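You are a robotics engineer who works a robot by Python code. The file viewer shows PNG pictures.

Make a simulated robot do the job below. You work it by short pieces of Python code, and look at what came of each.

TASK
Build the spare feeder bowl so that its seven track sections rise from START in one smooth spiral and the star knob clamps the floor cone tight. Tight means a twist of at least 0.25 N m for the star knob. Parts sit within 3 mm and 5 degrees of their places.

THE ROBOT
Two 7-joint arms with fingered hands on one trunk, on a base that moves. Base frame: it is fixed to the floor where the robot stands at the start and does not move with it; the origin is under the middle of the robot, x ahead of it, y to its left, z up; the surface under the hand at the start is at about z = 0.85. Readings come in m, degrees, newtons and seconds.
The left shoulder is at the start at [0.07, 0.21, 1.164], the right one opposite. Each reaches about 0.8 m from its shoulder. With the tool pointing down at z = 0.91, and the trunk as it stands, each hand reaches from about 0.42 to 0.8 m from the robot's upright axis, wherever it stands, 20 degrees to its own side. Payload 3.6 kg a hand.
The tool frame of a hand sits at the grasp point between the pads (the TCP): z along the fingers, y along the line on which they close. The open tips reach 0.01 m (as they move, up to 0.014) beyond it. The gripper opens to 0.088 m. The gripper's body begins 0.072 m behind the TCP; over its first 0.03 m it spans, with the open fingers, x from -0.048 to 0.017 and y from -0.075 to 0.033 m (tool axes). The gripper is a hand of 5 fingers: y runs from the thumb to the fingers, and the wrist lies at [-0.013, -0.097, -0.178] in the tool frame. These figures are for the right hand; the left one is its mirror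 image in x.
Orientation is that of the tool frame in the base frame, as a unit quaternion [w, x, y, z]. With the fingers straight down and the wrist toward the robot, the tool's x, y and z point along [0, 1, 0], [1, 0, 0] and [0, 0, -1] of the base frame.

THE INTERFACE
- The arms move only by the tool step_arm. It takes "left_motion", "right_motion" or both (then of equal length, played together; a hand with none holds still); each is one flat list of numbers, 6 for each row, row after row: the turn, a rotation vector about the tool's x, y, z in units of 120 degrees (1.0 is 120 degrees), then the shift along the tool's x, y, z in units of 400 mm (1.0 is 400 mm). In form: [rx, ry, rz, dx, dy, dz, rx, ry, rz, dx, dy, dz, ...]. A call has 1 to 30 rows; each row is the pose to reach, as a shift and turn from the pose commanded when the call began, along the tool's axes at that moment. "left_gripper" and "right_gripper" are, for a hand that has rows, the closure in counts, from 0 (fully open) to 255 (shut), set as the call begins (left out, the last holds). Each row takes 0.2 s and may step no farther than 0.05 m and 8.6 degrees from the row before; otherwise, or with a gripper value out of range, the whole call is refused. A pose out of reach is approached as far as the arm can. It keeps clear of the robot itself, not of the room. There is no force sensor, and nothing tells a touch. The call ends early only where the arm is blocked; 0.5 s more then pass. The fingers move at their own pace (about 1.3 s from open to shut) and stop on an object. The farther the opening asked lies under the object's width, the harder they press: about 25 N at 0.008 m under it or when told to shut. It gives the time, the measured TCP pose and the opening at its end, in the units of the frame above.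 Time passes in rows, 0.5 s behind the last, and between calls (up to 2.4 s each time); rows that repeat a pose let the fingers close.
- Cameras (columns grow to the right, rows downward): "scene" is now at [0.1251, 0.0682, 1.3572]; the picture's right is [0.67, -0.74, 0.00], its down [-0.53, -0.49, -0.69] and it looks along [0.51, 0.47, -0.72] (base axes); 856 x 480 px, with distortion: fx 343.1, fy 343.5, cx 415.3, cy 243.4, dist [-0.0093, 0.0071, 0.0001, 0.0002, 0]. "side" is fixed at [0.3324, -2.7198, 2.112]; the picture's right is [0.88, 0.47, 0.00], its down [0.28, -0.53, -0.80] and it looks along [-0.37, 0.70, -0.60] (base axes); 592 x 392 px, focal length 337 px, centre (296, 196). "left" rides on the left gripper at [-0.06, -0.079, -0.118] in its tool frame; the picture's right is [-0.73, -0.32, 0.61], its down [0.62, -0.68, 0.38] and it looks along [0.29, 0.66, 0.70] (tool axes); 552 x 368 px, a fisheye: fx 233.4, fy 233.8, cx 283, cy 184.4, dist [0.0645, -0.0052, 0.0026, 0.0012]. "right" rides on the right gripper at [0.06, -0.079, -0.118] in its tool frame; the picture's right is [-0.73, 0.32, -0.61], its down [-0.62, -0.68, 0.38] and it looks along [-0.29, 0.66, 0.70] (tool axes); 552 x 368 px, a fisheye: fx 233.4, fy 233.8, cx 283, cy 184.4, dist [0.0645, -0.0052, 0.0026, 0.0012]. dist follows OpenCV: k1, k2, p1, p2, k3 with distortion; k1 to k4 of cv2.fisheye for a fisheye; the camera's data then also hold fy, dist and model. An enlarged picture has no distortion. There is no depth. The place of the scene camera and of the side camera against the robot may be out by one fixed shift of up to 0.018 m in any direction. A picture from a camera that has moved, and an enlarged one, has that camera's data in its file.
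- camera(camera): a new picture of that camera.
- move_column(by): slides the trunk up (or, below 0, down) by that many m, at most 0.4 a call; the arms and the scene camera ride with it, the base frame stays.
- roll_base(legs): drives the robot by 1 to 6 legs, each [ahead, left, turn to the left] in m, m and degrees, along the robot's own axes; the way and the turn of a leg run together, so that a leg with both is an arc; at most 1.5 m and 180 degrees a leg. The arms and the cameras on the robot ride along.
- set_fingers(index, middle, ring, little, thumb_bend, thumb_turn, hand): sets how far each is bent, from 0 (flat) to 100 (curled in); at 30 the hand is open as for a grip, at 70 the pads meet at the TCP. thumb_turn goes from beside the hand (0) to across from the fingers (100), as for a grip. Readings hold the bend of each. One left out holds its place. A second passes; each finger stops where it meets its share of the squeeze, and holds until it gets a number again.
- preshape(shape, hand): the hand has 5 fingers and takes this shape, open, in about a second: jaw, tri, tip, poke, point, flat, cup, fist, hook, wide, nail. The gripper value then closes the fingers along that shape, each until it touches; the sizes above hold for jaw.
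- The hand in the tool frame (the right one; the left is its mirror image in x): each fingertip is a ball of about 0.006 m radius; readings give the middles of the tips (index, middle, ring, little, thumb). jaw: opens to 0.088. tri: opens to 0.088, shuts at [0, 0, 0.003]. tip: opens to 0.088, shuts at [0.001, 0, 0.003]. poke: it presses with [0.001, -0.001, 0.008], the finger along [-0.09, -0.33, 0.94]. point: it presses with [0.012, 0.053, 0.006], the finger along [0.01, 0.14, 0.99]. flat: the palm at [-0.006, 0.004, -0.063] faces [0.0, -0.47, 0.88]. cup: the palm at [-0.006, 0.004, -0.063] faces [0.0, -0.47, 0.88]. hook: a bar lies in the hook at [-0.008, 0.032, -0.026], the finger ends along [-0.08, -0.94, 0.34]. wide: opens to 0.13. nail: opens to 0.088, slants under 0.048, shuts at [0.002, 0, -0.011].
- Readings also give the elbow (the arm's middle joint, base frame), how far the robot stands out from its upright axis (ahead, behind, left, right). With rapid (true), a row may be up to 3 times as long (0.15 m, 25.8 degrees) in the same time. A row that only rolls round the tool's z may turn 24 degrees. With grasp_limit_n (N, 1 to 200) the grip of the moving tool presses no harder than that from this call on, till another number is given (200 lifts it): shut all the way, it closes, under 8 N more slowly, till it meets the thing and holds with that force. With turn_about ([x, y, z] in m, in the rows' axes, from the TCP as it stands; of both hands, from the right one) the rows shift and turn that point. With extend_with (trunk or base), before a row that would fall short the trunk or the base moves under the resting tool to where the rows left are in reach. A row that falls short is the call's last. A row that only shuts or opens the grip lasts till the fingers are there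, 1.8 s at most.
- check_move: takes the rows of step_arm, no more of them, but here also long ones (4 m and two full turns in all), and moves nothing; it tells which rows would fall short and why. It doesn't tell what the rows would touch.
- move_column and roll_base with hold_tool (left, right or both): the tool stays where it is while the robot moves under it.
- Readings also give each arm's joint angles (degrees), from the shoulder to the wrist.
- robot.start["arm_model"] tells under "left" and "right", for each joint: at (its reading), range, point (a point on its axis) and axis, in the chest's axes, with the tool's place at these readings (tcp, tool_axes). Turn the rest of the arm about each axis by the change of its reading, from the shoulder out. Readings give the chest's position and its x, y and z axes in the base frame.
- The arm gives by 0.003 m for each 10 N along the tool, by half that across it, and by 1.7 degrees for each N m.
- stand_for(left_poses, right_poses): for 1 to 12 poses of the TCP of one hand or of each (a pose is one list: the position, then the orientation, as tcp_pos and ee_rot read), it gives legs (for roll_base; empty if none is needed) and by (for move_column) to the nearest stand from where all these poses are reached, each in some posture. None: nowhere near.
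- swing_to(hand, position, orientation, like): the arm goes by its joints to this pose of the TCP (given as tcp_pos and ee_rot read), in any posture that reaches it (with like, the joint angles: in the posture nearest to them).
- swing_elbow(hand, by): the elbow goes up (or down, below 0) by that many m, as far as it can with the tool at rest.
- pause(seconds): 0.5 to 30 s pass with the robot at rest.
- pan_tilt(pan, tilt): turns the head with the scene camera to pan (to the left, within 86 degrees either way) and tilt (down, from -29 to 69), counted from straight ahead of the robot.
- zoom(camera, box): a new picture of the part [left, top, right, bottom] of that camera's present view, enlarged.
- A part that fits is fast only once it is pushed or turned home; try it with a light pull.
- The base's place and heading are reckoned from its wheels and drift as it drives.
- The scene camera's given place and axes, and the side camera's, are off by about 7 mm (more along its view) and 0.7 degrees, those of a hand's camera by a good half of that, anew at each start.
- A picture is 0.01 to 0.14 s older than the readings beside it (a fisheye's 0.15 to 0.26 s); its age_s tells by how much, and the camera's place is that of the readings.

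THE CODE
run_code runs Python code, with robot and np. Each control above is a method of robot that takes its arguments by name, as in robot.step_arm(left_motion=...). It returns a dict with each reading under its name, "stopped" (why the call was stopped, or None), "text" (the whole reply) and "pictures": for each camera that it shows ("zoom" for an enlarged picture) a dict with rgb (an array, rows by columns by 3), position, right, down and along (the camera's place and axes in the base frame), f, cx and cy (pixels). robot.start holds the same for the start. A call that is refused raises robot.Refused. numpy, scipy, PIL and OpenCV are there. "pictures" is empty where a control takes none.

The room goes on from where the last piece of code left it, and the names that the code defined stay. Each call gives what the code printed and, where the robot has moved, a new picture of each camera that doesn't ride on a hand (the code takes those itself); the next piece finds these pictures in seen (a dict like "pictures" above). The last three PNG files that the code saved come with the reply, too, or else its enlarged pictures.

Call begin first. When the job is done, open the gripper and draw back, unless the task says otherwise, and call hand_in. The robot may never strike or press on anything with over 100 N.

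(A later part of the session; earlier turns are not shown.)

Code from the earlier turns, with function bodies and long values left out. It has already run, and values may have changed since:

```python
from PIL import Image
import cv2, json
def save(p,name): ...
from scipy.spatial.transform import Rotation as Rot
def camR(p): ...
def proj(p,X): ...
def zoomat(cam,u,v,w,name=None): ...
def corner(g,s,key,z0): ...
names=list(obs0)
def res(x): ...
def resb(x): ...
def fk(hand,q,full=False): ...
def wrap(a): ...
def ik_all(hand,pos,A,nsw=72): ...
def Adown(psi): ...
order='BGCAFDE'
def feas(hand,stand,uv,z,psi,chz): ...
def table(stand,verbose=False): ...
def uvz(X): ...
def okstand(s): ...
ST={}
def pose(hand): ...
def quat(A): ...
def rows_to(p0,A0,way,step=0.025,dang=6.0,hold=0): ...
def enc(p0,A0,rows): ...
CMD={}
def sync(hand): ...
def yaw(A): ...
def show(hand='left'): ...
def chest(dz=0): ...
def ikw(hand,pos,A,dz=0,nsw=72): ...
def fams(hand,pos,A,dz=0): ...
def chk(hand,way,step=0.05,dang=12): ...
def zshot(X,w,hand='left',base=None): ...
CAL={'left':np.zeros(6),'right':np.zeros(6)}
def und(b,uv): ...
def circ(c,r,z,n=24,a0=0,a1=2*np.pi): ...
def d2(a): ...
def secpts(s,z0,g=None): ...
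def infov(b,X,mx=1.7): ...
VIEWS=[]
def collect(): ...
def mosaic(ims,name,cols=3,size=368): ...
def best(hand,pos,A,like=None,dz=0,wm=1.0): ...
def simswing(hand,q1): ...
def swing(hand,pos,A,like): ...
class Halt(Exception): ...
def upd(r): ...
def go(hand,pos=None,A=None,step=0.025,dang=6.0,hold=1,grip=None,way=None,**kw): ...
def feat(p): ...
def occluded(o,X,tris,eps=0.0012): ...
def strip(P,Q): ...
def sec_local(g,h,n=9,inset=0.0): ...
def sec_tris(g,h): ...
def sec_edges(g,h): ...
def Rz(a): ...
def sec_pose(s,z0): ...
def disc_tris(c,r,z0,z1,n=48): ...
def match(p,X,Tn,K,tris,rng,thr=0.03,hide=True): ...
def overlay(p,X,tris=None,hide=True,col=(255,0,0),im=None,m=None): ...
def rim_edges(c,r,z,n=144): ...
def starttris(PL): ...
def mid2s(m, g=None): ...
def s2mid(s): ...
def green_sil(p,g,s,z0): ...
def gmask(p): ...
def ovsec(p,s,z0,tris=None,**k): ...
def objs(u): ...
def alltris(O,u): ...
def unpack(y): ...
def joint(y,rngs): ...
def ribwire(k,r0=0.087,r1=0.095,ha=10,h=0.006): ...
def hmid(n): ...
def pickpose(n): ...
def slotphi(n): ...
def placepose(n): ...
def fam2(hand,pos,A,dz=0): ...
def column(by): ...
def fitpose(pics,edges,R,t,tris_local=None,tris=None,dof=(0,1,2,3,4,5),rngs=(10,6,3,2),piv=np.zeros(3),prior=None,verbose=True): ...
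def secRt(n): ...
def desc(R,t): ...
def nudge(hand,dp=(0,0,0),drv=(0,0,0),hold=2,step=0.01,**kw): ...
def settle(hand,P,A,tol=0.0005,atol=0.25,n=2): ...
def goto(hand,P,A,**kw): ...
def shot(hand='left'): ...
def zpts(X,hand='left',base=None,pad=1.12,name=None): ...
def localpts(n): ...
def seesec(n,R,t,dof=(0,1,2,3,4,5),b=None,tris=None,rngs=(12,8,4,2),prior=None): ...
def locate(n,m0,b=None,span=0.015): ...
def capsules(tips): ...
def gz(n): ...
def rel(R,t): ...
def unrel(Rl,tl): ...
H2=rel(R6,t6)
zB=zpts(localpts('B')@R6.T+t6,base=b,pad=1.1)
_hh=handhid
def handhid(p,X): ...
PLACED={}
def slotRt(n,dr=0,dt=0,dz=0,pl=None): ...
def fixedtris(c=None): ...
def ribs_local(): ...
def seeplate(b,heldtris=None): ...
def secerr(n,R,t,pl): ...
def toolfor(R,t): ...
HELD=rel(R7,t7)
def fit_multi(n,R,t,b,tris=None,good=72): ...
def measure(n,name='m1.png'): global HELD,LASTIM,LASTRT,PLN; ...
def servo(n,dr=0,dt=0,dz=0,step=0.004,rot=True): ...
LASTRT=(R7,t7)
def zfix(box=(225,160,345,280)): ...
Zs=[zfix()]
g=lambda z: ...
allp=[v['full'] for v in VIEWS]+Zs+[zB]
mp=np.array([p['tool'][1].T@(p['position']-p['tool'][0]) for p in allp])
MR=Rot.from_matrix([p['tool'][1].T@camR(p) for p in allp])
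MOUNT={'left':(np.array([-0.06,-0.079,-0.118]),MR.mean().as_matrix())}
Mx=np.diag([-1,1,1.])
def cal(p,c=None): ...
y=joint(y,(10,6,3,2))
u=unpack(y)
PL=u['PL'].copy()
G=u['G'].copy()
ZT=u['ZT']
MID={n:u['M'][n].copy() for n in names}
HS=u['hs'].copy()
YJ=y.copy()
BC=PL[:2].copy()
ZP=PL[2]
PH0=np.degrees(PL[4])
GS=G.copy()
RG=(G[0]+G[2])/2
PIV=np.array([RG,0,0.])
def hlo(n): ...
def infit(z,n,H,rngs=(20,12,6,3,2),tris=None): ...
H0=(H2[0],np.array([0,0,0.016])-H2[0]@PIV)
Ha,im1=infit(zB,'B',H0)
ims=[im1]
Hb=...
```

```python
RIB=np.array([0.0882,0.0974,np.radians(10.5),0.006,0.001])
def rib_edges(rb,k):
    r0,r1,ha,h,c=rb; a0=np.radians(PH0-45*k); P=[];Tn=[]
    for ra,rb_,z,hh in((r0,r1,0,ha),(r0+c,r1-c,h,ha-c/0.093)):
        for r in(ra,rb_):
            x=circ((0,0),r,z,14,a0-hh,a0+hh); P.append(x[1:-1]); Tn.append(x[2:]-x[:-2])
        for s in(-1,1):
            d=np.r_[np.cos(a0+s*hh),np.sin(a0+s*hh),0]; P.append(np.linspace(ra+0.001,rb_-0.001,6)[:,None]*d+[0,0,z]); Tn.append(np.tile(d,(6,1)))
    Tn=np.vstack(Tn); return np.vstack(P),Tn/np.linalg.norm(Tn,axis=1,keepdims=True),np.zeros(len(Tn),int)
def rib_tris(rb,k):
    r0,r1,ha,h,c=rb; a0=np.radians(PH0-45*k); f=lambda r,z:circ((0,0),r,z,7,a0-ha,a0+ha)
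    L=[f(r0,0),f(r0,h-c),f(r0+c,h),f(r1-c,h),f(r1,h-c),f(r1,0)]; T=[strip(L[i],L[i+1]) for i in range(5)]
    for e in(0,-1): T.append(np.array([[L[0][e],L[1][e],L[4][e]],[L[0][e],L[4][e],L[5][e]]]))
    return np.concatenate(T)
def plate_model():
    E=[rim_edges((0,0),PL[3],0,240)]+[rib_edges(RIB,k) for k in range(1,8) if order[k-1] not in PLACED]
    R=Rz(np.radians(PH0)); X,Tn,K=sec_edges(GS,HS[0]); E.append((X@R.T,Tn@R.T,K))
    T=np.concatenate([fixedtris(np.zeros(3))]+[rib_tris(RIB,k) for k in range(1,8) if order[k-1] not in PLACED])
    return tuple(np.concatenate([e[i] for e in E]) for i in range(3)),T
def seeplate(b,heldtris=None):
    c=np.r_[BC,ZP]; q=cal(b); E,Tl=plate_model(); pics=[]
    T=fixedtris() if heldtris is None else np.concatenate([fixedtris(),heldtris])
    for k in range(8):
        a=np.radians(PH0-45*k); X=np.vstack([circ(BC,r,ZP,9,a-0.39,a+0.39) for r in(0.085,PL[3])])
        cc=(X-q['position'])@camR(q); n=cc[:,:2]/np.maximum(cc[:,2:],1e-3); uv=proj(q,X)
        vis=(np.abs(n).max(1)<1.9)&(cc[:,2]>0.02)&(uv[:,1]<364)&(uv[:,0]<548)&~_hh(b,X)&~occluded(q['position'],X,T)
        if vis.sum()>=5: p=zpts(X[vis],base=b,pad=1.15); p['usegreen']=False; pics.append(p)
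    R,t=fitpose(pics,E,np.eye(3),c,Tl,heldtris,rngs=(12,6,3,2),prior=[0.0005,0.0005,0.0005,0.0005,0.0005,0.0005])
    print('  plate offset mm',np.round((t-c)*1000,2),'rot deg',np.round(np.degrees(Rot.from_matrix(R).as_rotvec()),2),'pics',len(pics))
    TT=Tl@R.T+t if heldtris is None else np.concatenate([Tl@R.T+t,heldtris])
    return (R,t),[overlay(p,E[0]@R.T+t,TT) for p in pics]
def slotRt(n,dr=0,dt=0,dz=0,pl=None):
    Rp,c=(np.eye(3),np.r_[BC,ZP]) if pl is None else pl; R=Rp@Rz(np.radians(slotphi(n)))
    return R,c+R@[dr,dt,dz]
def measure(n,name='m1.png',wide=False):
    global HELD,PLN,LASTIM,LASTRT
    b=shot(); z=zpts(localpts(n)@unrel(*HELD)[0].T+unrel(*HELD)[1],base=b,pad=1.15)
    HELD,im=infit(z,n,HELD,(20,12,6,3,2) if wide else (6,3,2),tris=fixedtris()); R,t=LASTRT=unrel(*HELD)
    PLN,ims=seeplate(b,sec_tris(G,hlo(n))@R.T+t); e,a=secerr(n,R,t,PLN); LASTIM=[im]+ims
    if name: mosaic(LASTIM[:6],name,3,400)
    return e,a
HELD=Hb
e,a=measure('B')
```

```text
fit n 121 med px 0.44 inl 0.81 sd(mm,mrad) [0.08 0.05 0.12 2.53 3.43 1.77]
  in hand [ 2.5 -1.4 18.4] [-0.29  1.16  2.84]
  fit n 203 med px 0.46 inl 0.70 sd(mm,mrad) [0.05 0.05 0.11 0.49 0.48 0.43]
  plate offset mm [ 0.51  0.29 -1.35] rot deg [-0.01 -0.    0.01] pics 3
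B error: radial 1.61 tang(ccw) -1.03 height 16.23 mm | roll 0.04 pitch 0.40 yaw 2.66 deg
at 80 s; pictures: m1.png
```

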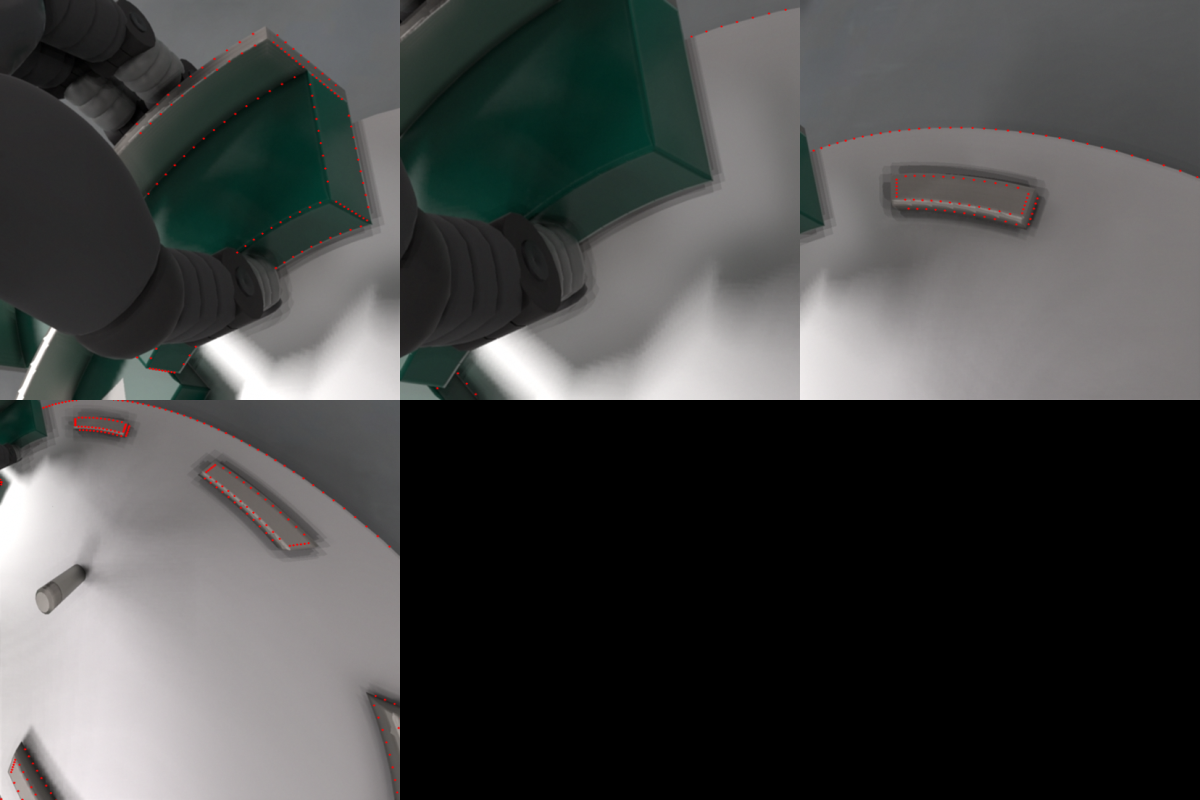

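```python
servo('B',0.0002,-0.0003,0.0105); show(); e,a=measure('B',None)
if np.abs(e[:2]).max()>0.0004 or abs(a[2])>0.6:
    servo('B',0.0,-0.0001,0.0095); show(); e,a=measure('B',None)
mosaic([LASTIM[0],LASTIM[2]],'m1.png',2,552)
```

```text
left pos [0.4063 0.5022 0.9437] yaw 148.82 err mm [ 1.  -0.1  0.5] rot err [ 0.14  0.16 -0.12] w 0.0229 q [-3.3, 115.9, -73.5, 112.6, -95.3, 49.2, -8.2] elb uvz [0.5139 0.2801 1.4021] chest z 1.2944
  fit n 121 med px 0.45 inl 0.78 sd(mm,mrad) [0.08 0.05 0.12 2.58 3.54 1.75]
  in hand [ 2.9 -1.4 18.3] [-0.24  1.29  2.13]
  fit n 216 med px 0.47 inl 0.74 sd(mm,mrad) [0.07 0.07 0.14 0.48 0.49 0.47]
  plate offset mm [ 0.79  0.35 -0.38] rot deg [-0.01  0.   -0.  ] pics 2
B error: radial 0.16 tang(ccw) 0.86 height 11.12 mm | roll 0.08 pitch 0.03 yaw -0.71 deg
left pos [0.4053 0.5027 0.9418] yaw 149.23 err mm [-0.6 -0.4  0.2] rot err [-0.05  0.37 -0.41] w 0.0229 q [-3.2, 115.6, -73.4, 112.2, -94.6, 49.4, -8.4] elb uvz [0.5138 0.2784 1.3995] chest z 1.2944
  fit n 122 med px 0.45 inl 0.80 sd(mm,mrad) [0.08 0.05 0.12 2.53 3.59 1.72]
  in hand [ 2.9 -1.5 18.2] [-0.26  1.04  2.2 ]
  fit n 219 med px 0.62 inl 0.72 sd(mm,mrad) [0.07 0.06 0.13 0.49 0.49 0.46]
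  plate offset mm [-0.3   0.65 -1.34] rot deg [-0.01  0.02 -0.02] pics 2
B error: radial 0.08 tang(ccw) 0.65 height 10.25 mm | roll 0.24 pitch -0.33 yaw -0.21 deg
at 82 s; pictures: scene, side, m1.png
```

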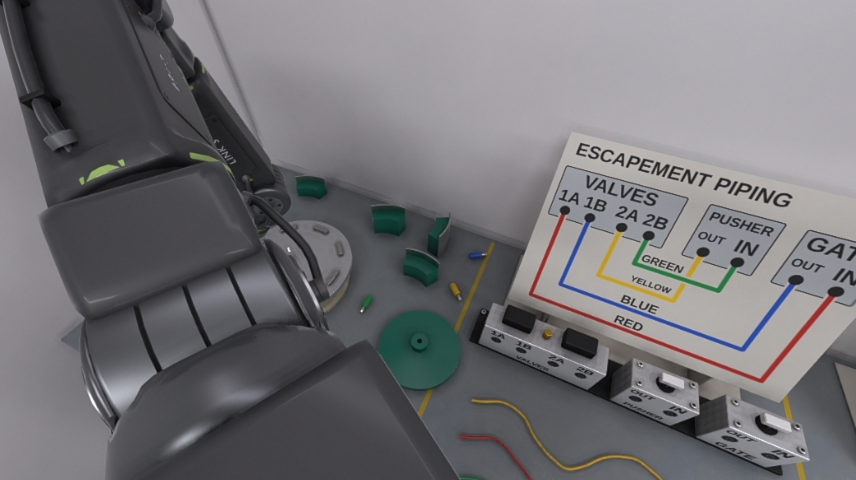

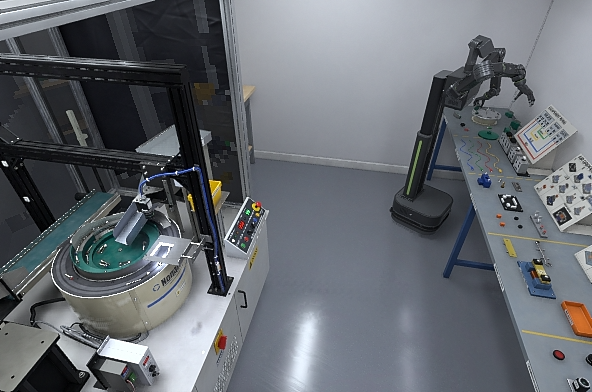

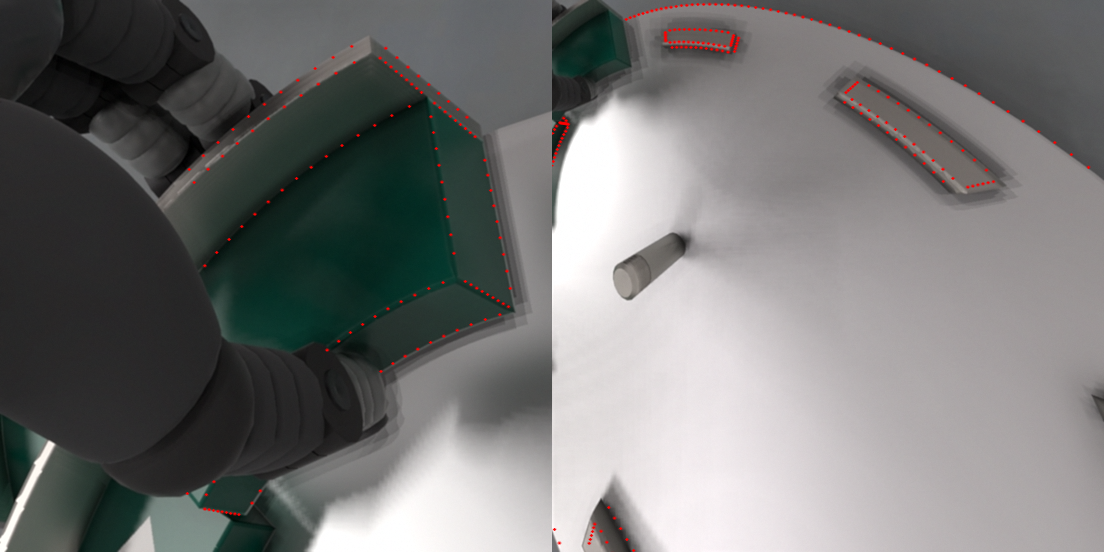

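```python
servo('B',0,-0.0001,0.004,step=0.0015); show(); e,a=measure('B',None,wide=True)
im0=LASTIM[0]
if e[2]<0.0055:
    nudge('left',[0,0,-e[2]-0.001],step=0.0012); show(); e,a=measure('B',None,wide=True)
mosaic([im0,LASTIM[0]],'m1.png',2,552)
```

```text
left pos [0.4066 0.5026 0.9359] yaw 149.84 err mm [ 0.5 -1.1  0.5] rot err [ 0.13  0.37 -0.01] w 0.0229 q [-3.4, 114.4, -73.3, 111.2, -94.9, 49.3, -7.8] elb uvz [0.5188 0.2813 1.397 ] chest z 1.2945
  fit n 109 med px 0.27 inl 0.90 sd(mm,mrad) [0.08 0.05 0.12 3.1  3.62 1.8 ]
  in hand [ 3.4 -1.9 16.8] [6.72 0.24 1.83]
  fit n 211 med px 0.51 inl 0.78 sd(mm,mrad) [0.06 0.07 0.15 0.48 0.49 0.45]
  plate offset mm [ 0.62 -0.52 -1.18] rot deg [-0.02  0.01 -0.02] pics 2
B error: radial -0.23 tang(ccw) -0.06 height 5.54 mm | roll 6.81 pitch -1.00 yaw 0.10 deg
at 83 s; pictures: scene, side, m1.png
```

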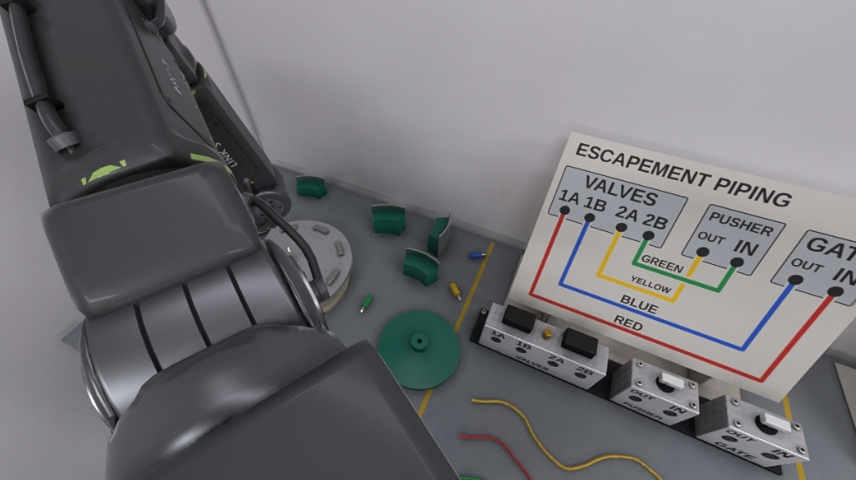

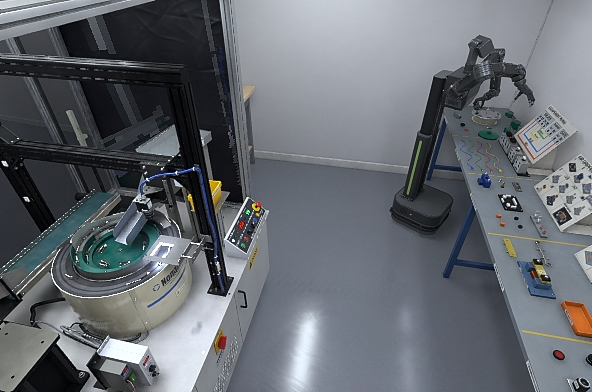

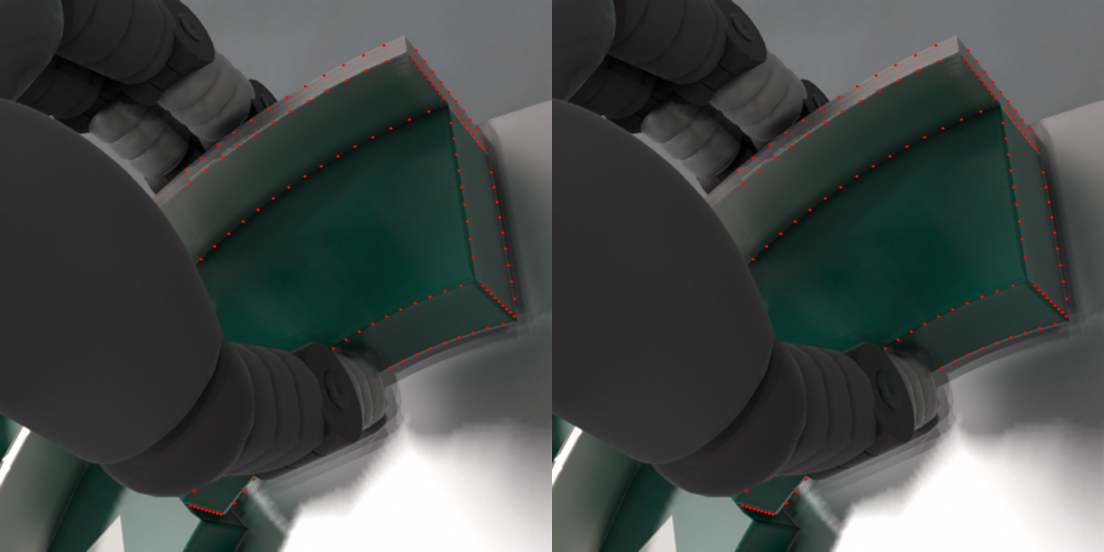

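```python
b=shot(); Rp,cp=PLN; R,t=LASTRT
Xs=np.array([corner(GS,(0,0,np.radians(PH0),HS[0]),k,0) for k in('Hib','Hit')])@Rp.T+cp
z=zpts(np.vstack([Xs+d for d in([0.012,0,0],[-0.012,0,0],[0,0.012,0],[0,-0.012,0])]),base=b)
E,Tl=plate_model(); Th=sec_tris(G,hlo('B'))@R.T+t; TT=np.concatenate([Tl@Rp.T+cp,Th])
im=overlay(z,E[0]@Rp.T+cp,TT,hide=False,col=(0,0,255)); im=overlay(z,sec_edges(G,hlo('B'))[0]@R.T+t,TT,hide=False,im=im)
mosaic([z['rgb'],im],'m1.png',2,552)
r=robot.zoom(camera='side',box=[462,95,502,122]); save(r['pictures']['zoom'],'z1.png')
```

```text
at 83 s; pictures: m1.png, z1.png
```

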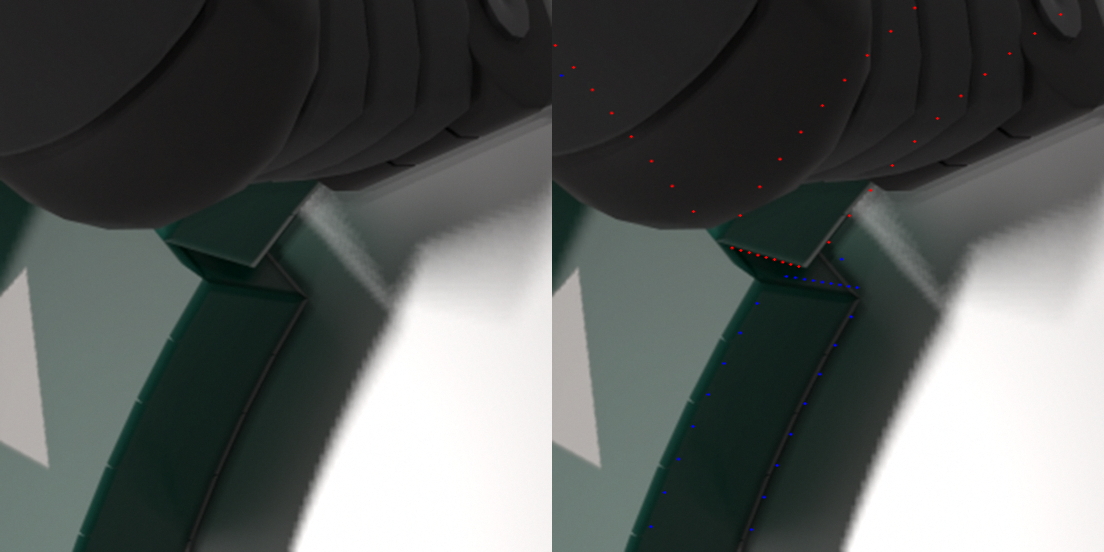

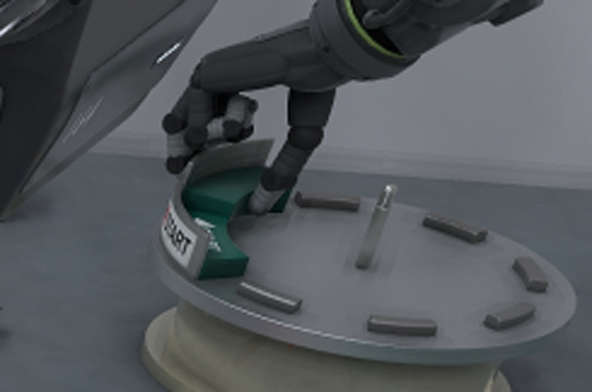

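```python
def slide(n,dr=0,dt=0,dz=0,step=0.001,**k):
    R=Rz(np.radians(slotphi(n))); return nudge('left',R@[dr,dt,dz],step=step,**k)
slide('B',dt=0.0011); e,a=measure('B',None,wide=True); im0=LASTIM[0]
slide('B',dz=-0.002); show(); e,a=measure('B',None,wide=True)
mosaic([im0,LASTIM[0]],'m1.png',2,552)
```

```text
fit n 110 med px 0.29 inl 0.91 sd(mm,mrad) [0.08 0.05 0.12 3.22 3.76 1.89]
  in hand [ 3.1 -1.8 16.6] [ 7.   -0.58  2.02]
  fit n 210 med px 0.58 inl 0.78 sd(mm,mrad) [0.07 0.07 0.16 0.48 0.49 0.45]
  plate offset mm [ 0.26  1.1  -1.62] rot deg [-0.01  0.01 -0.02] pics 2
B error: radial -0.16 tang(ccw) 0.18 height 5.42 mm | roll 7.08 pitch -1.83 yaw 0.29 deg
left pos [0.4067 0.5026 0.9341] yaw 149.84 err mm [ 1.1 -0.1  0.7] rot err [ 0.13  0.37 -0.01] w 0.0234 q [-3.5, 114.0, -73.2, 111.1, -95.4, 49.4, -7.2] elb uvz [0.518  0.2826 1.3919] chest z 1.2945
  fit n 115 med px 0.34 inl 0.88 sd(mm,mrad) [0.08 0.05 0.13 2.96 3.71 1.85]
  in hand [ 2.7 -1.7 17.1] [ 2.97 -0.83  2.1 ]
  fit n 210 med px 0.50 inl 0.79 sd(mm,mrad) [0.07 0.07 0.17 0.49 0.49 0.45]
  plate offset mm [ 1.03  0.53 -0.45] rot deg [-0.02  0.01 -0.02] pics 2
B error: radial -0.33 tang(ccw) 0.36 height 2.75 mm | roll 3.04 pitch -2.01 yaw 0.33 deg
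at 85 s; pictures: scene, side, m1.png
```

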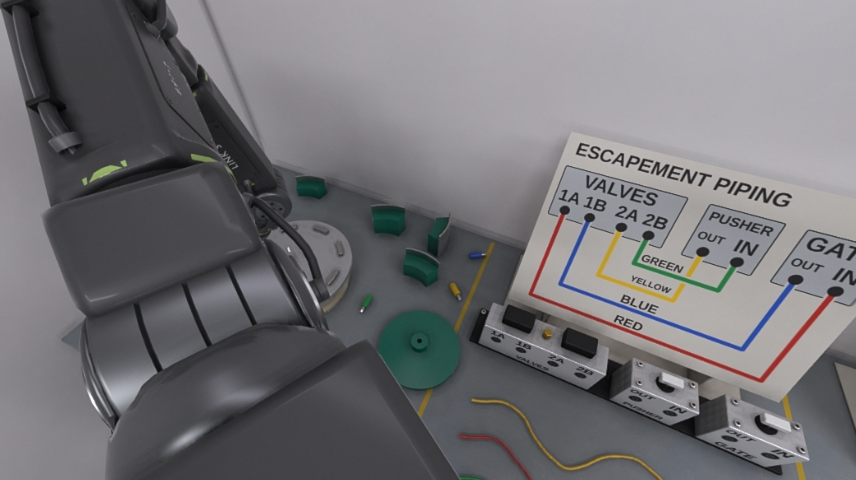

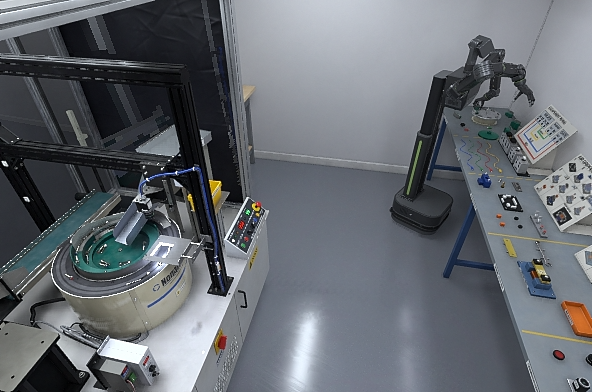

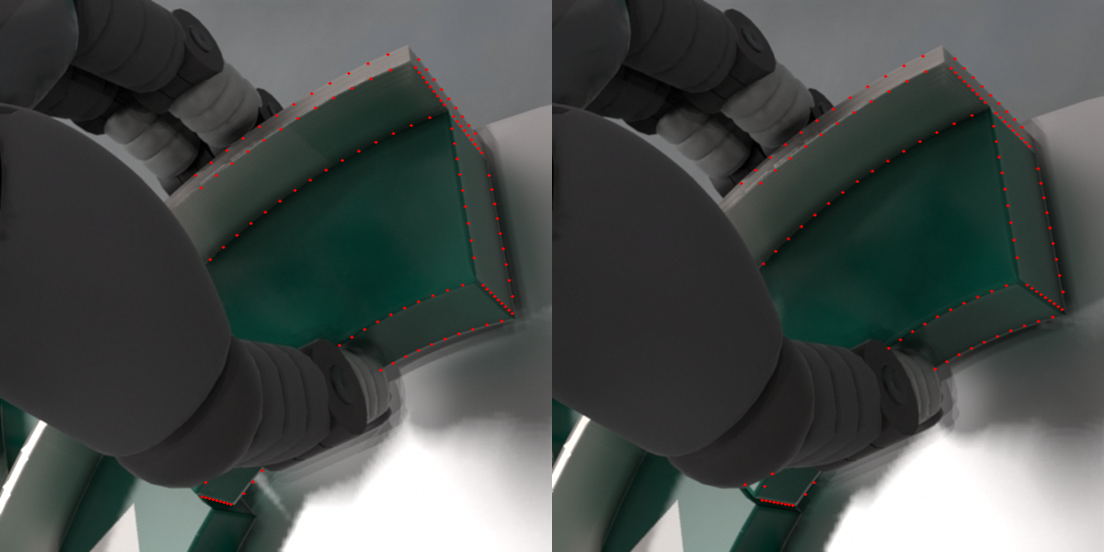

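```python
slide('B',dz=-0.003); show(); e,a=measure('B',None,wide=True); im0=LASTIM[0]
slide('B',dz=-0.002); show(); e,a=measure('B',None,wide=True)
mosaic([im0,LASTIM[0]],'m1.png',2,552)
```

```text
left pos [0.4066 0.5032 0.932 ] yaw 149.84 err mm [1.  0.5 1.6] rot err [ 0.13  0.37 -0.01] w 0.0232 q [-3.6, 113.6, -73.2, 110.9, -95.6, 49.3, -6.9] elb uvz [0.5163 0.2818 1.3905] chest z 1.2941
  fit n 115 med px 0.51 inl 0.78 sd(mm,mrad) [0.08 0.06 0.13 3.2  4.7  1.97]
  in hand [ 2.3 -1.8 16.4] [0.32 0.81 1.2 ]
  fit n 202 med px 0.61 inl 0.76 sd(mm,mrad) [0.07 0.08 0.17 0.49 0.49 0.47]
  plate offset mm [ 1.12  1.38 -0.27] rot deg [-0.02  0.01 -0.02] pics 2
B error: radial -0.33 tang(ccw) 0.19 height 1.11 mm | roll 0.42 pitch -0.33 yaw -0.59 deg
left pos [0.4066 0.5031 0.9316] yaw 149.84 err mm [1.  0.4 3.2] rot err [ 0.19  0.28 -0.01] w 0.0233 q [-3.6, 113.4, -73.3, 110.8, -95.7, 49.2, -6.9] elb uvz [0.5162 0.2819 1.3913] chest z 1.2942
  fit n 118 med px 0.63 inl 0.75 sd(mm,mrad) [0.08 0.06 0.13 3.25 4.55 1.95]
  in hand [ 2.1 -1.7 16.1] [0.23 0.96 1.21]
  fit n 204 med px 0.56 inl 0.79 sd(mm,mrad) [0.07 0.08 0.17 0.49 0.49 0.47]
  plate offset mm [ 1.04  1.43 -0.23] rot deg [-0.02  0.01 -0.03] pics 2
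B error: radial -0.49 tang(ccw) 0.11 height 1.03 mm | roll 0.23 pitch -0.12 yaw -0.57 deg
at 88 s; pictures: scene, side, m1.png
```

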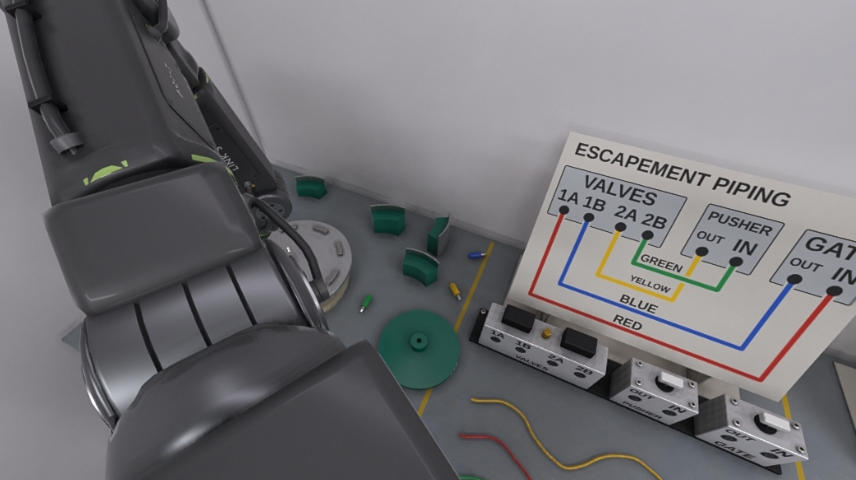

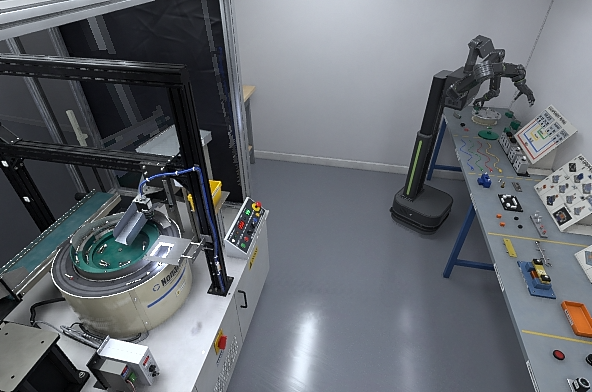

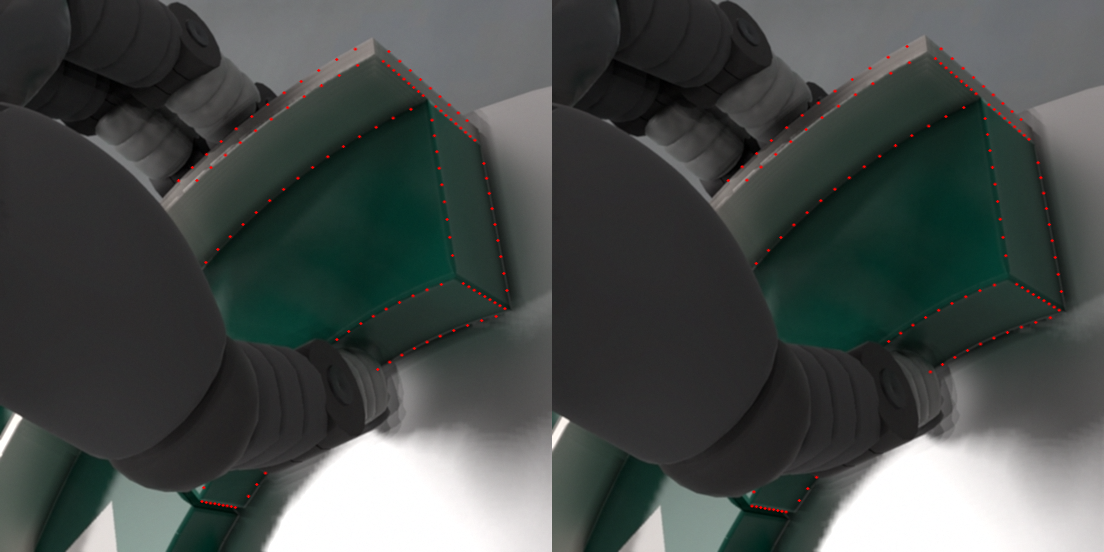

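```python
slide('B',dz=0.002); go('left',grip=100,hold=5); show()
p,A=CMD['left']; go('left',p+[0,0,0.02],step=0.005); go('left',p+[0,0,0.08]+A@[0.02,-0.02,0],step=0.015,hold=3); show()
PLACED['B']=True
def inspect(ns,name='m1.png'):
    b=shot(); PLN,ims=seeplate(b); out=[]
    for n in ns:
        R,t=slotRt(n,pl=PLN); X=localpts(n)@R.T+t; z=zpts(X,base=b,pad=1.5)
        oth=[m for m in PLACED if m!=n]; T=np.concatenate([sec_tris(GS,HS[0])@Rz(np.radians(PH0)).T]+[sec_tris(G,hlo(m))@Rz(np.radians(slotphi(m))).T for m in oth])@PLN[0].T+PLN[1]
        E=sec_edges(G,hlo(n)); Tl=sec_tris(G,hlo(n)); R,t=fitpose([z],E,R,t,Tl,T,piv=PIV,rngs=(8,4,2),prior=[0.002]*3+[0.02]*3); secerr(n,R,t,PLN)
        out+=[z['rgb'],overlay(z,E[0]@R.T+t,np.concatenate([T,Tl@R.T+t]))]
    if name: mosaic(out,name,2,552)
    return b
b=inspect(['B'])
```

```text
left pos [0.4061 0.5028 0.93  ] yaw 149.84 err mm [ 0.5  0.1 -0.4] rot err [ 0.03  0.32 -0.01] w 0.053 q [-3.7, 113.4, -73.3, 110.7, -95.7, 49.2, -6.9] elb uvz [0.5183 0.2804 1.3912] chest z 1.2946
left pos [0.4147 0.4763 1.009 ] yaw 149.84 err mm [ 1.8  0.9 -1.1] rot err [ 0.13  0.37 -0.01] w 0.0532 q [-0.5, 128.3, -71.4, 122.9, -88.8, 52.0, -10.4] elb uvz [0.4966 0.2527 1.4638] chest z 1.2945
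  fit n 352 med px 0.49 inl 0.77 sd(mm,mrad) [0.03 0.02 0.04 0.44 0.44 0.25]
  plate offset mm [ 1.27  0.06 -0.22] rot deg [0.02 0.01 0.05] pics 4
  fit n 187 med px 0.31 inl 0.77 sd(mm,mrad) [0.11 0.09 0.21 4.18 4.2  2.35]
B error: radial 0.43 tang(ccw) -0.82 height -1.07 mm | roll 0.13 pitch -0.21 yaw -0.01 deg
at 95 s; pictures: scene, side, m1.png
```

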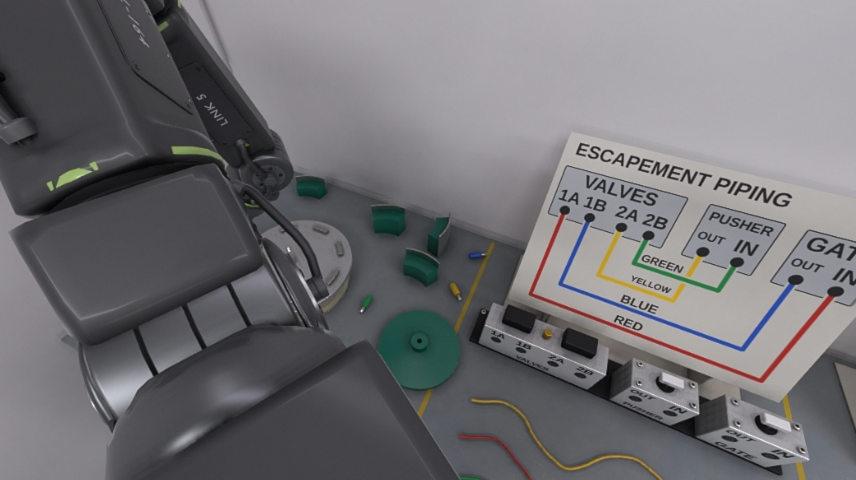

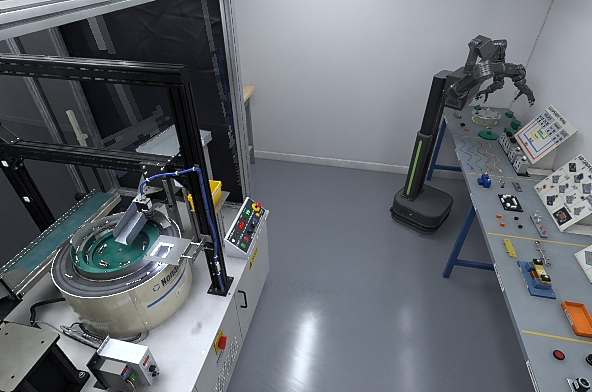

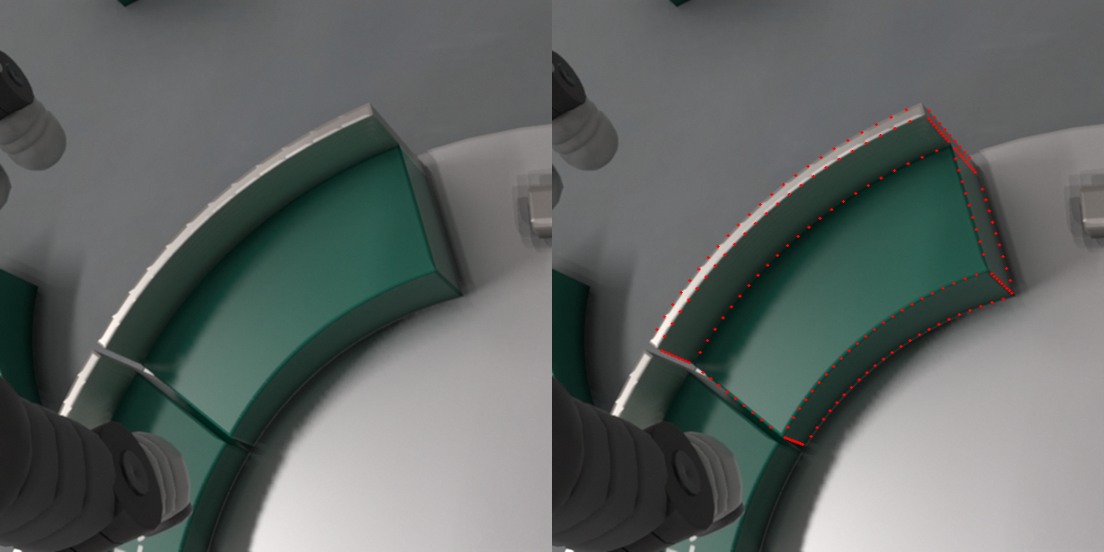

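```python
def hmid(n): return hlo(n)+0.0035
def gz(n): return max(0.0175,hmid(n)-0.006)
def pickpose(n): m=MID[n]; ph=np.degrees(m[2]); return np.r_[m[:2]+(RG-0.09)*d2(ph),ZT+gz(n)],Adown(ph)
def placepose(n): ph=slotphi(n); return np.r_[BC+RG*d2(ph),ZP+gz(n)],Adown(ph)
def relocate(n,tol=0.004,dof=(0,1,5)):
    R0,t0=secRt(n); b=shot(); z=zpts(localpts(n)@R0.T+t0,base=b,pad=1.4); E=sec_edges(G,hlo(n)); T=sec_tris(G,hlo(n))
    R,t=fitpose([z],E,R0,t0,T,None,dof=dof,piv=PIV,rngs=(16,10,5,2),prior=[0.004,0.004,0.001,0.05,0.05,0.05],verbose=False)
    idx,uv,nr,w=match(z,E[0]@R.T+t,E[1]@R.T,E[2],T@R.T+t,2); d=t+R@PIV-t0-R0@PIV
    print(n,desc(R,t),'shift mm',np.round(d*1000,1),'matched',len(idx)); im=overlay(z,E[0]@R.T+t,T@R.T+t)
    if len(idx)<70 or np.linalg.norm(d)>tol:
        mosaic([b['rgb'],im],'m1.png',2,500); raise Halt('section not as expected')
    MID[n]=s2mid([t[0],t[1],np.arctan2(R[1,0],R[0,0]),hlo(n)]); return im
def pick(n,force=20):
    global HELD
    P,A=pickpose(n); goto('left',P+[0,0,0.05],A,step=0.015); im1=relocate(n)
    P,A=pickpose(n); go('left',P,A,step=0.008,hold=2); show(); im2=relocate(n)
    go('left',grip=255,hold=7,grasp_limit_n=force); print('width',ST['left_grip_width'],np.array(ST['left_fingertips'])[[0,1,4]].ravel())
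    HELD=rel(*secRt(n)); p,A=CMD['left']; go('left',p+[0,0,0.025],step=0.006); go('left',p+[0,0,0.06],step=0.012,hold=2)
    b=shot(); R,t=unrel(*HELD); z=zpts(localpts(n)@R.T+t,base=b,pad=1.25); HELD,im3=infit(z,n,HELD,(24,14,8,4,2)); show()
    mosaic([im2,im3],'m1.png',2,552)
P,A=pickpose('G'); go('left',np.r_[P[:2],1.0],A,step=0.02,hold=2); show(); im=relocate('G',0.006); Image.fromarray(im).save('z1.png')
```

```text
left pos [0.2695 0.4297 0.9989] yaw -136.92 err mm [ 0.7  1.2 -1.1] rot err [-0.12  0.3  -0.04] w 0.0532 q [18.0, 129.1, -108.8, 115.5, -40.2, 47.8, -7.9] elb uvz [0.4325 0.2879 1.4538] chest z 1.295
G mid [0.2697 0.427  0.8431] phi -136.33 pitch 0.00 roll 0.00 shift mm [ 0.9 -1.5  0. ] matched 192
at 98 s; pictures: scene, side, z1.png
```

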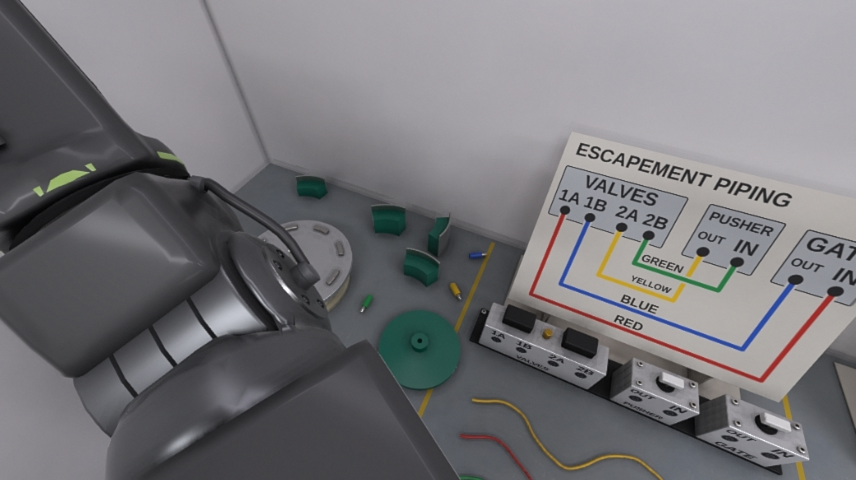

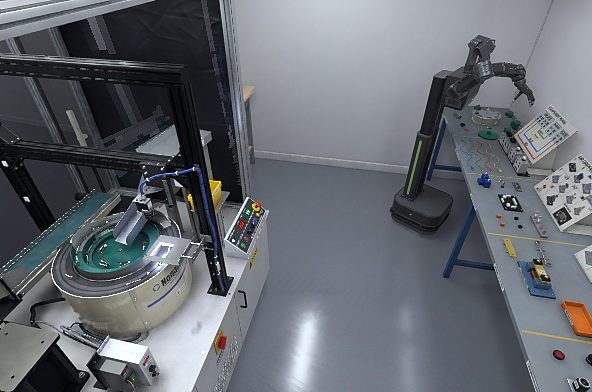

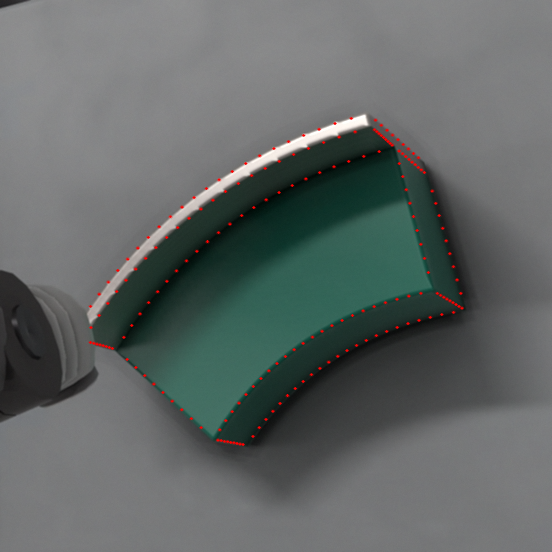

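```python
pick('G')
```

```text
G mid [0.2708 0.427  0.8431] phi -137.28 pitch 0.00 roll 0.00 shift mm [1.1 0.1 0. ] matched 152
left pos [0.2691 0.4287 0.8617] yaw -137.13 err mm [-1.7  1.7  1.1] rot err [-0.36  0.03  0.15] w 0.0532 q [24.1, 102.9, -120.6, 99.4, -31.7, 35.7, -10.8] elb uvz [0.4833 0.3149 1.3294] chest z 1.2946
G mid [0.2693 0.4291 0.8431] phi -137.52 pitch 0.00 roll 0.00 shift mm [-1.5  2.   0. ] matched 122
width 0.023 [-0.0067  0.0179  0.0029  0.007   0.0178  0.0024  0.0002 -0.0209  0.0019]
  fit n 118 med px 0.40 inl 0.76 sd(mm,mrad) [0.08 0.06 0.14 2.51 3.62 1.75]
  in hand [ 0.7 -1.1 17.2] [-0.8   0.08 -0.06]
left pos [0.2716 0.4297 0.9232] yaw -137.54 err mm [0.8 2.7 2.6] rot err [-0.26 -0.01 -0.26] w 0.0233 q [20.9, 115.4, -114.1, 108.4, -39.1, 40.3, -7.0] elb uvz [0.4582 0.3109 1.3896] chest z 1.2915
at 109 s; pictures: scene, side, m1.png
```

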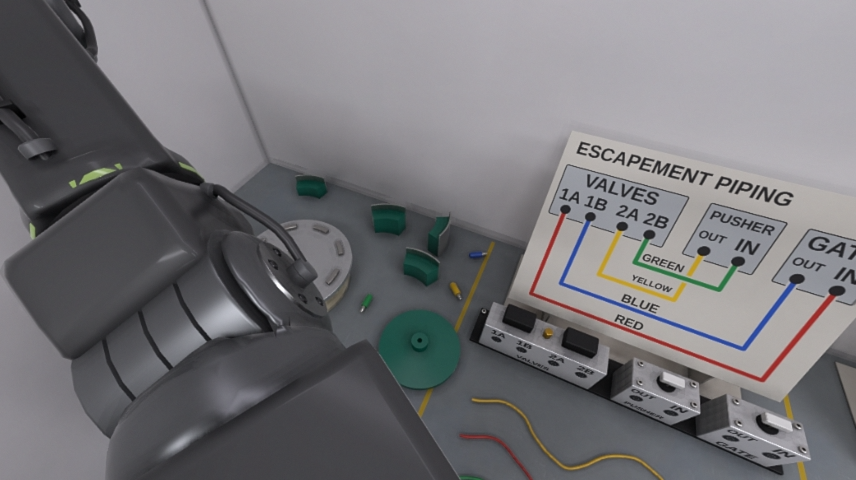

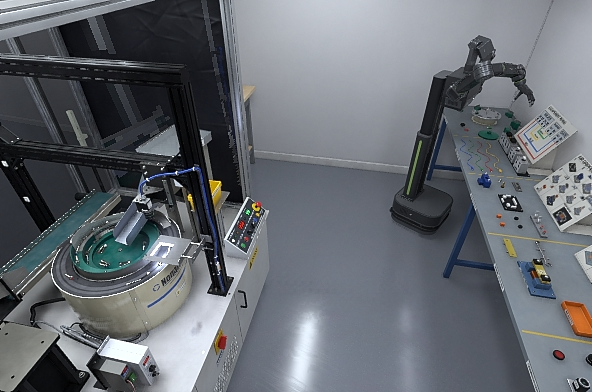

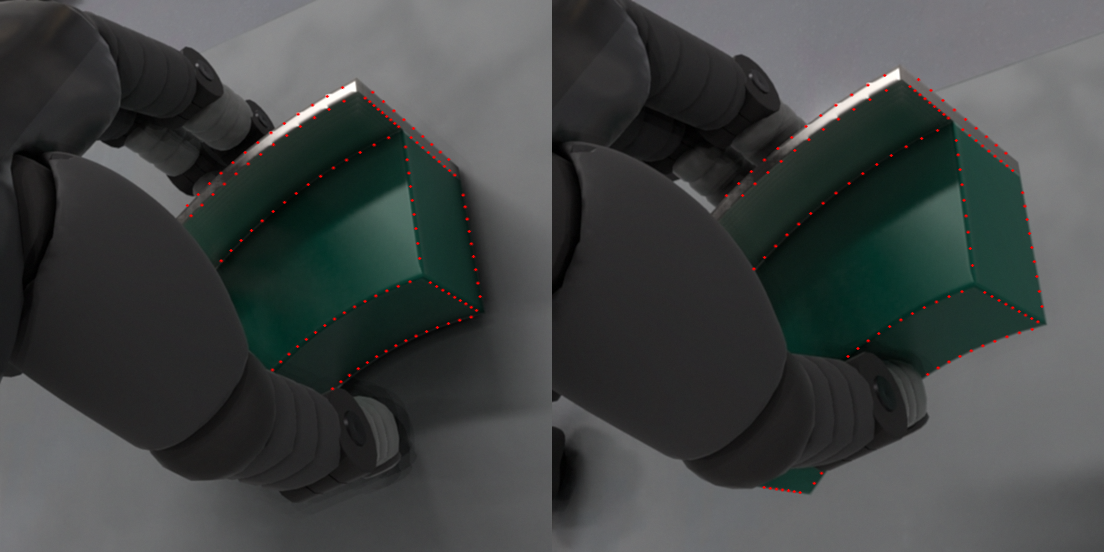

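```python
SEAT=np.array([-0.0003,0.0004,0.001])
def hover(n,zc=None,mid=None):
    zc=zc or ZP+gz(n)+max(0.07,hlo(n)+0.035)
    P,A=toolfor(*slotRt(n,dr=0.001,dt=-0.002,dz=hlo(n)+0.022)); p,A0=CMD['left']
    way=[(np.r_[p[:2],zc],A0)]+([] if mid is None else [(np.r_[mid[0],zc],Adown(mid[1]))])+[(np.r_[P[:2],zc],A)]
    go('left',way=way,step=0.015,dang=5); go('left',P,A,step=0.008,hold=3); show()
    return measure(n,None,wide=True)
def lineup(n):
    servo(n,0.0005,-0.0012,0.013,step=0.004); e,a=measure(n,None,wide=True)
    for i in range(3):
        servo(n,SEAT[0],SEAT[1],0.0105,step=0.002); e,a=measure(n,None)
        if np.abs(e[:2]-SEAT[:2]).max()<0.0004 and abs(a[2])<0.6: break
    show(); mosaic([LASTIM[0],LASTIM[-1]],'m1.png',2,500); return e,a
e,a=hover('G',mid=([0.36,0.52],165))
assert np.abs(e[:2]).max()<0.008 and np.abs(a).max()<5
e,a=lineup('G')
```

```text
left pos [0.4635 0.5493 0.9742] yaw 106.68 err mm [0.2 1.6 1.7] rot err [-0.2   0.08 -0.04] w 0.0226 q [2.0, 121.6, -77.8, 114.1, -125.1, 40.2, -24.8] elb uvz [0.4972 0.2745 1.4354] chest z 1.2939
  fit n 119 med px 0.45 inl 0.75 sd(mm,mrad) [0.08 0.05 0.14 2.08 3.55 1.79]
  in hand [ 1.  -1.4 17.2] [0.45 0.32 0.2 ]
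  fit n 399 med px 0.74 inl 0.65 sd(mm,mrad) [0.04 0.04 0.06 0.47 0.48 0.37]
  plate offset mm [0.28 0.84 0.13] rot deg [-0.01 -0.01 -0.03] pics 3
G error: radial 1.44 tang(ccw) -1.80 height 42.21 mm | roll 1.40 pitch 0.41 yaw 0.25 deg
  fit n 121 med px 0.51 inl 0.76 sd(mm,mrad) [0.08 0.05 0.13 2.26 3.6  1.89]
  in hand [ 0.8 -1.6 17.2] [ 0.54  0.32 -0.39]
  fit n 221 med px 0.57 inl 0.66 sd(mm,mrad) [0.05 0.05 0.09 0.49 0.49 0.45]
  plate offset mm [-0.03  1.2  -0.39] rot deg [-0.   -0.01 -0.  ] pics 2
G error: radial -0.76 tang(ccw) -1.52 height 12.11 mm | roll -0.15 pitch 0.30 yaw -0.84 deg
  fit n 118 med px 0.48 inl 0.78 sd(mm,mrad) [0.08 0.06 0.14 2.26 3.75 1.8 ]
  in hand [ 0.8 -1.5 17. ] [ 0.56  0.06 -0.42]
  fit n 229 med px 0.63 inl 0.69 sd(mm,mrad) [0.05 0.06 0.09 0.49 0.49 0.44]
  plate offset mm [-1.04  0.38 -0.1 ] rot deg [-0.01 -0.01  0.03] pics 2
G error: radial -1.21 tang(ccw) 0.41 height 10.28 mm | roll 0.24 pitch -0.61 yaw 0.02 deg
  fit n 109 med px 0.36 inl 0.83 sd(mm,mrad) [0.09 0.05 0.14 2.15 3.66 1.76]
  in hand [ 0.1 -2.4 16.4] [ 0.61  0.29 -0.33]
  fit n 218 med px 0.61 inl 0.76 sd(mm,mrad) [0.05 0.05 0.1  0.48 0.49 0.42]
  plate offset mm [0.76 0.71 0.72] rot deg [ 0.02 -0.03 -0.  ] pics 2
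G error: radial 0.34 tang(ccw) 0.36 height 10.24 mm | roll 0.28 pitch 0.24 yaw 0.15 deg
  fit n 120 med px 0.50 inl 0.77 sd(mm,mrad) [0.09 0.06 0.14 2.25 3.83 1.9 ]
  in hand [ 0.1 -1.7 17.1] [ 0.51  0.08 -0.65]
  fit n 218 med px 0.54 inl 0.69 sd(mm,mrad) [0.04 0.05 0.09 0.49 0.49 0.4 ]
  plate offset mm [-0.07  0.31  0.85] rot deg [-0.01 -0.01  0.03] pics 2
G error: radial -0.57 tang(ccw) -0.19 height 10.63 mm | roll -0.35 pitch -0.28 yaw -0.32 deg
left pos [0.4607 0.5461 0.9432] yaw 107.02 err mm [ 0.3 -0.4  1. ] rot err [-0.1   0.08 -0.12] w 0.0219 q [3.3, 115.8, -79.8, 112.3, -132.3, 42.4, -17.4] elb uvz [0.4992 0.286  1.406 ] chest z 1.2939
at 122 s; pictures: scene, side, m1.png
```

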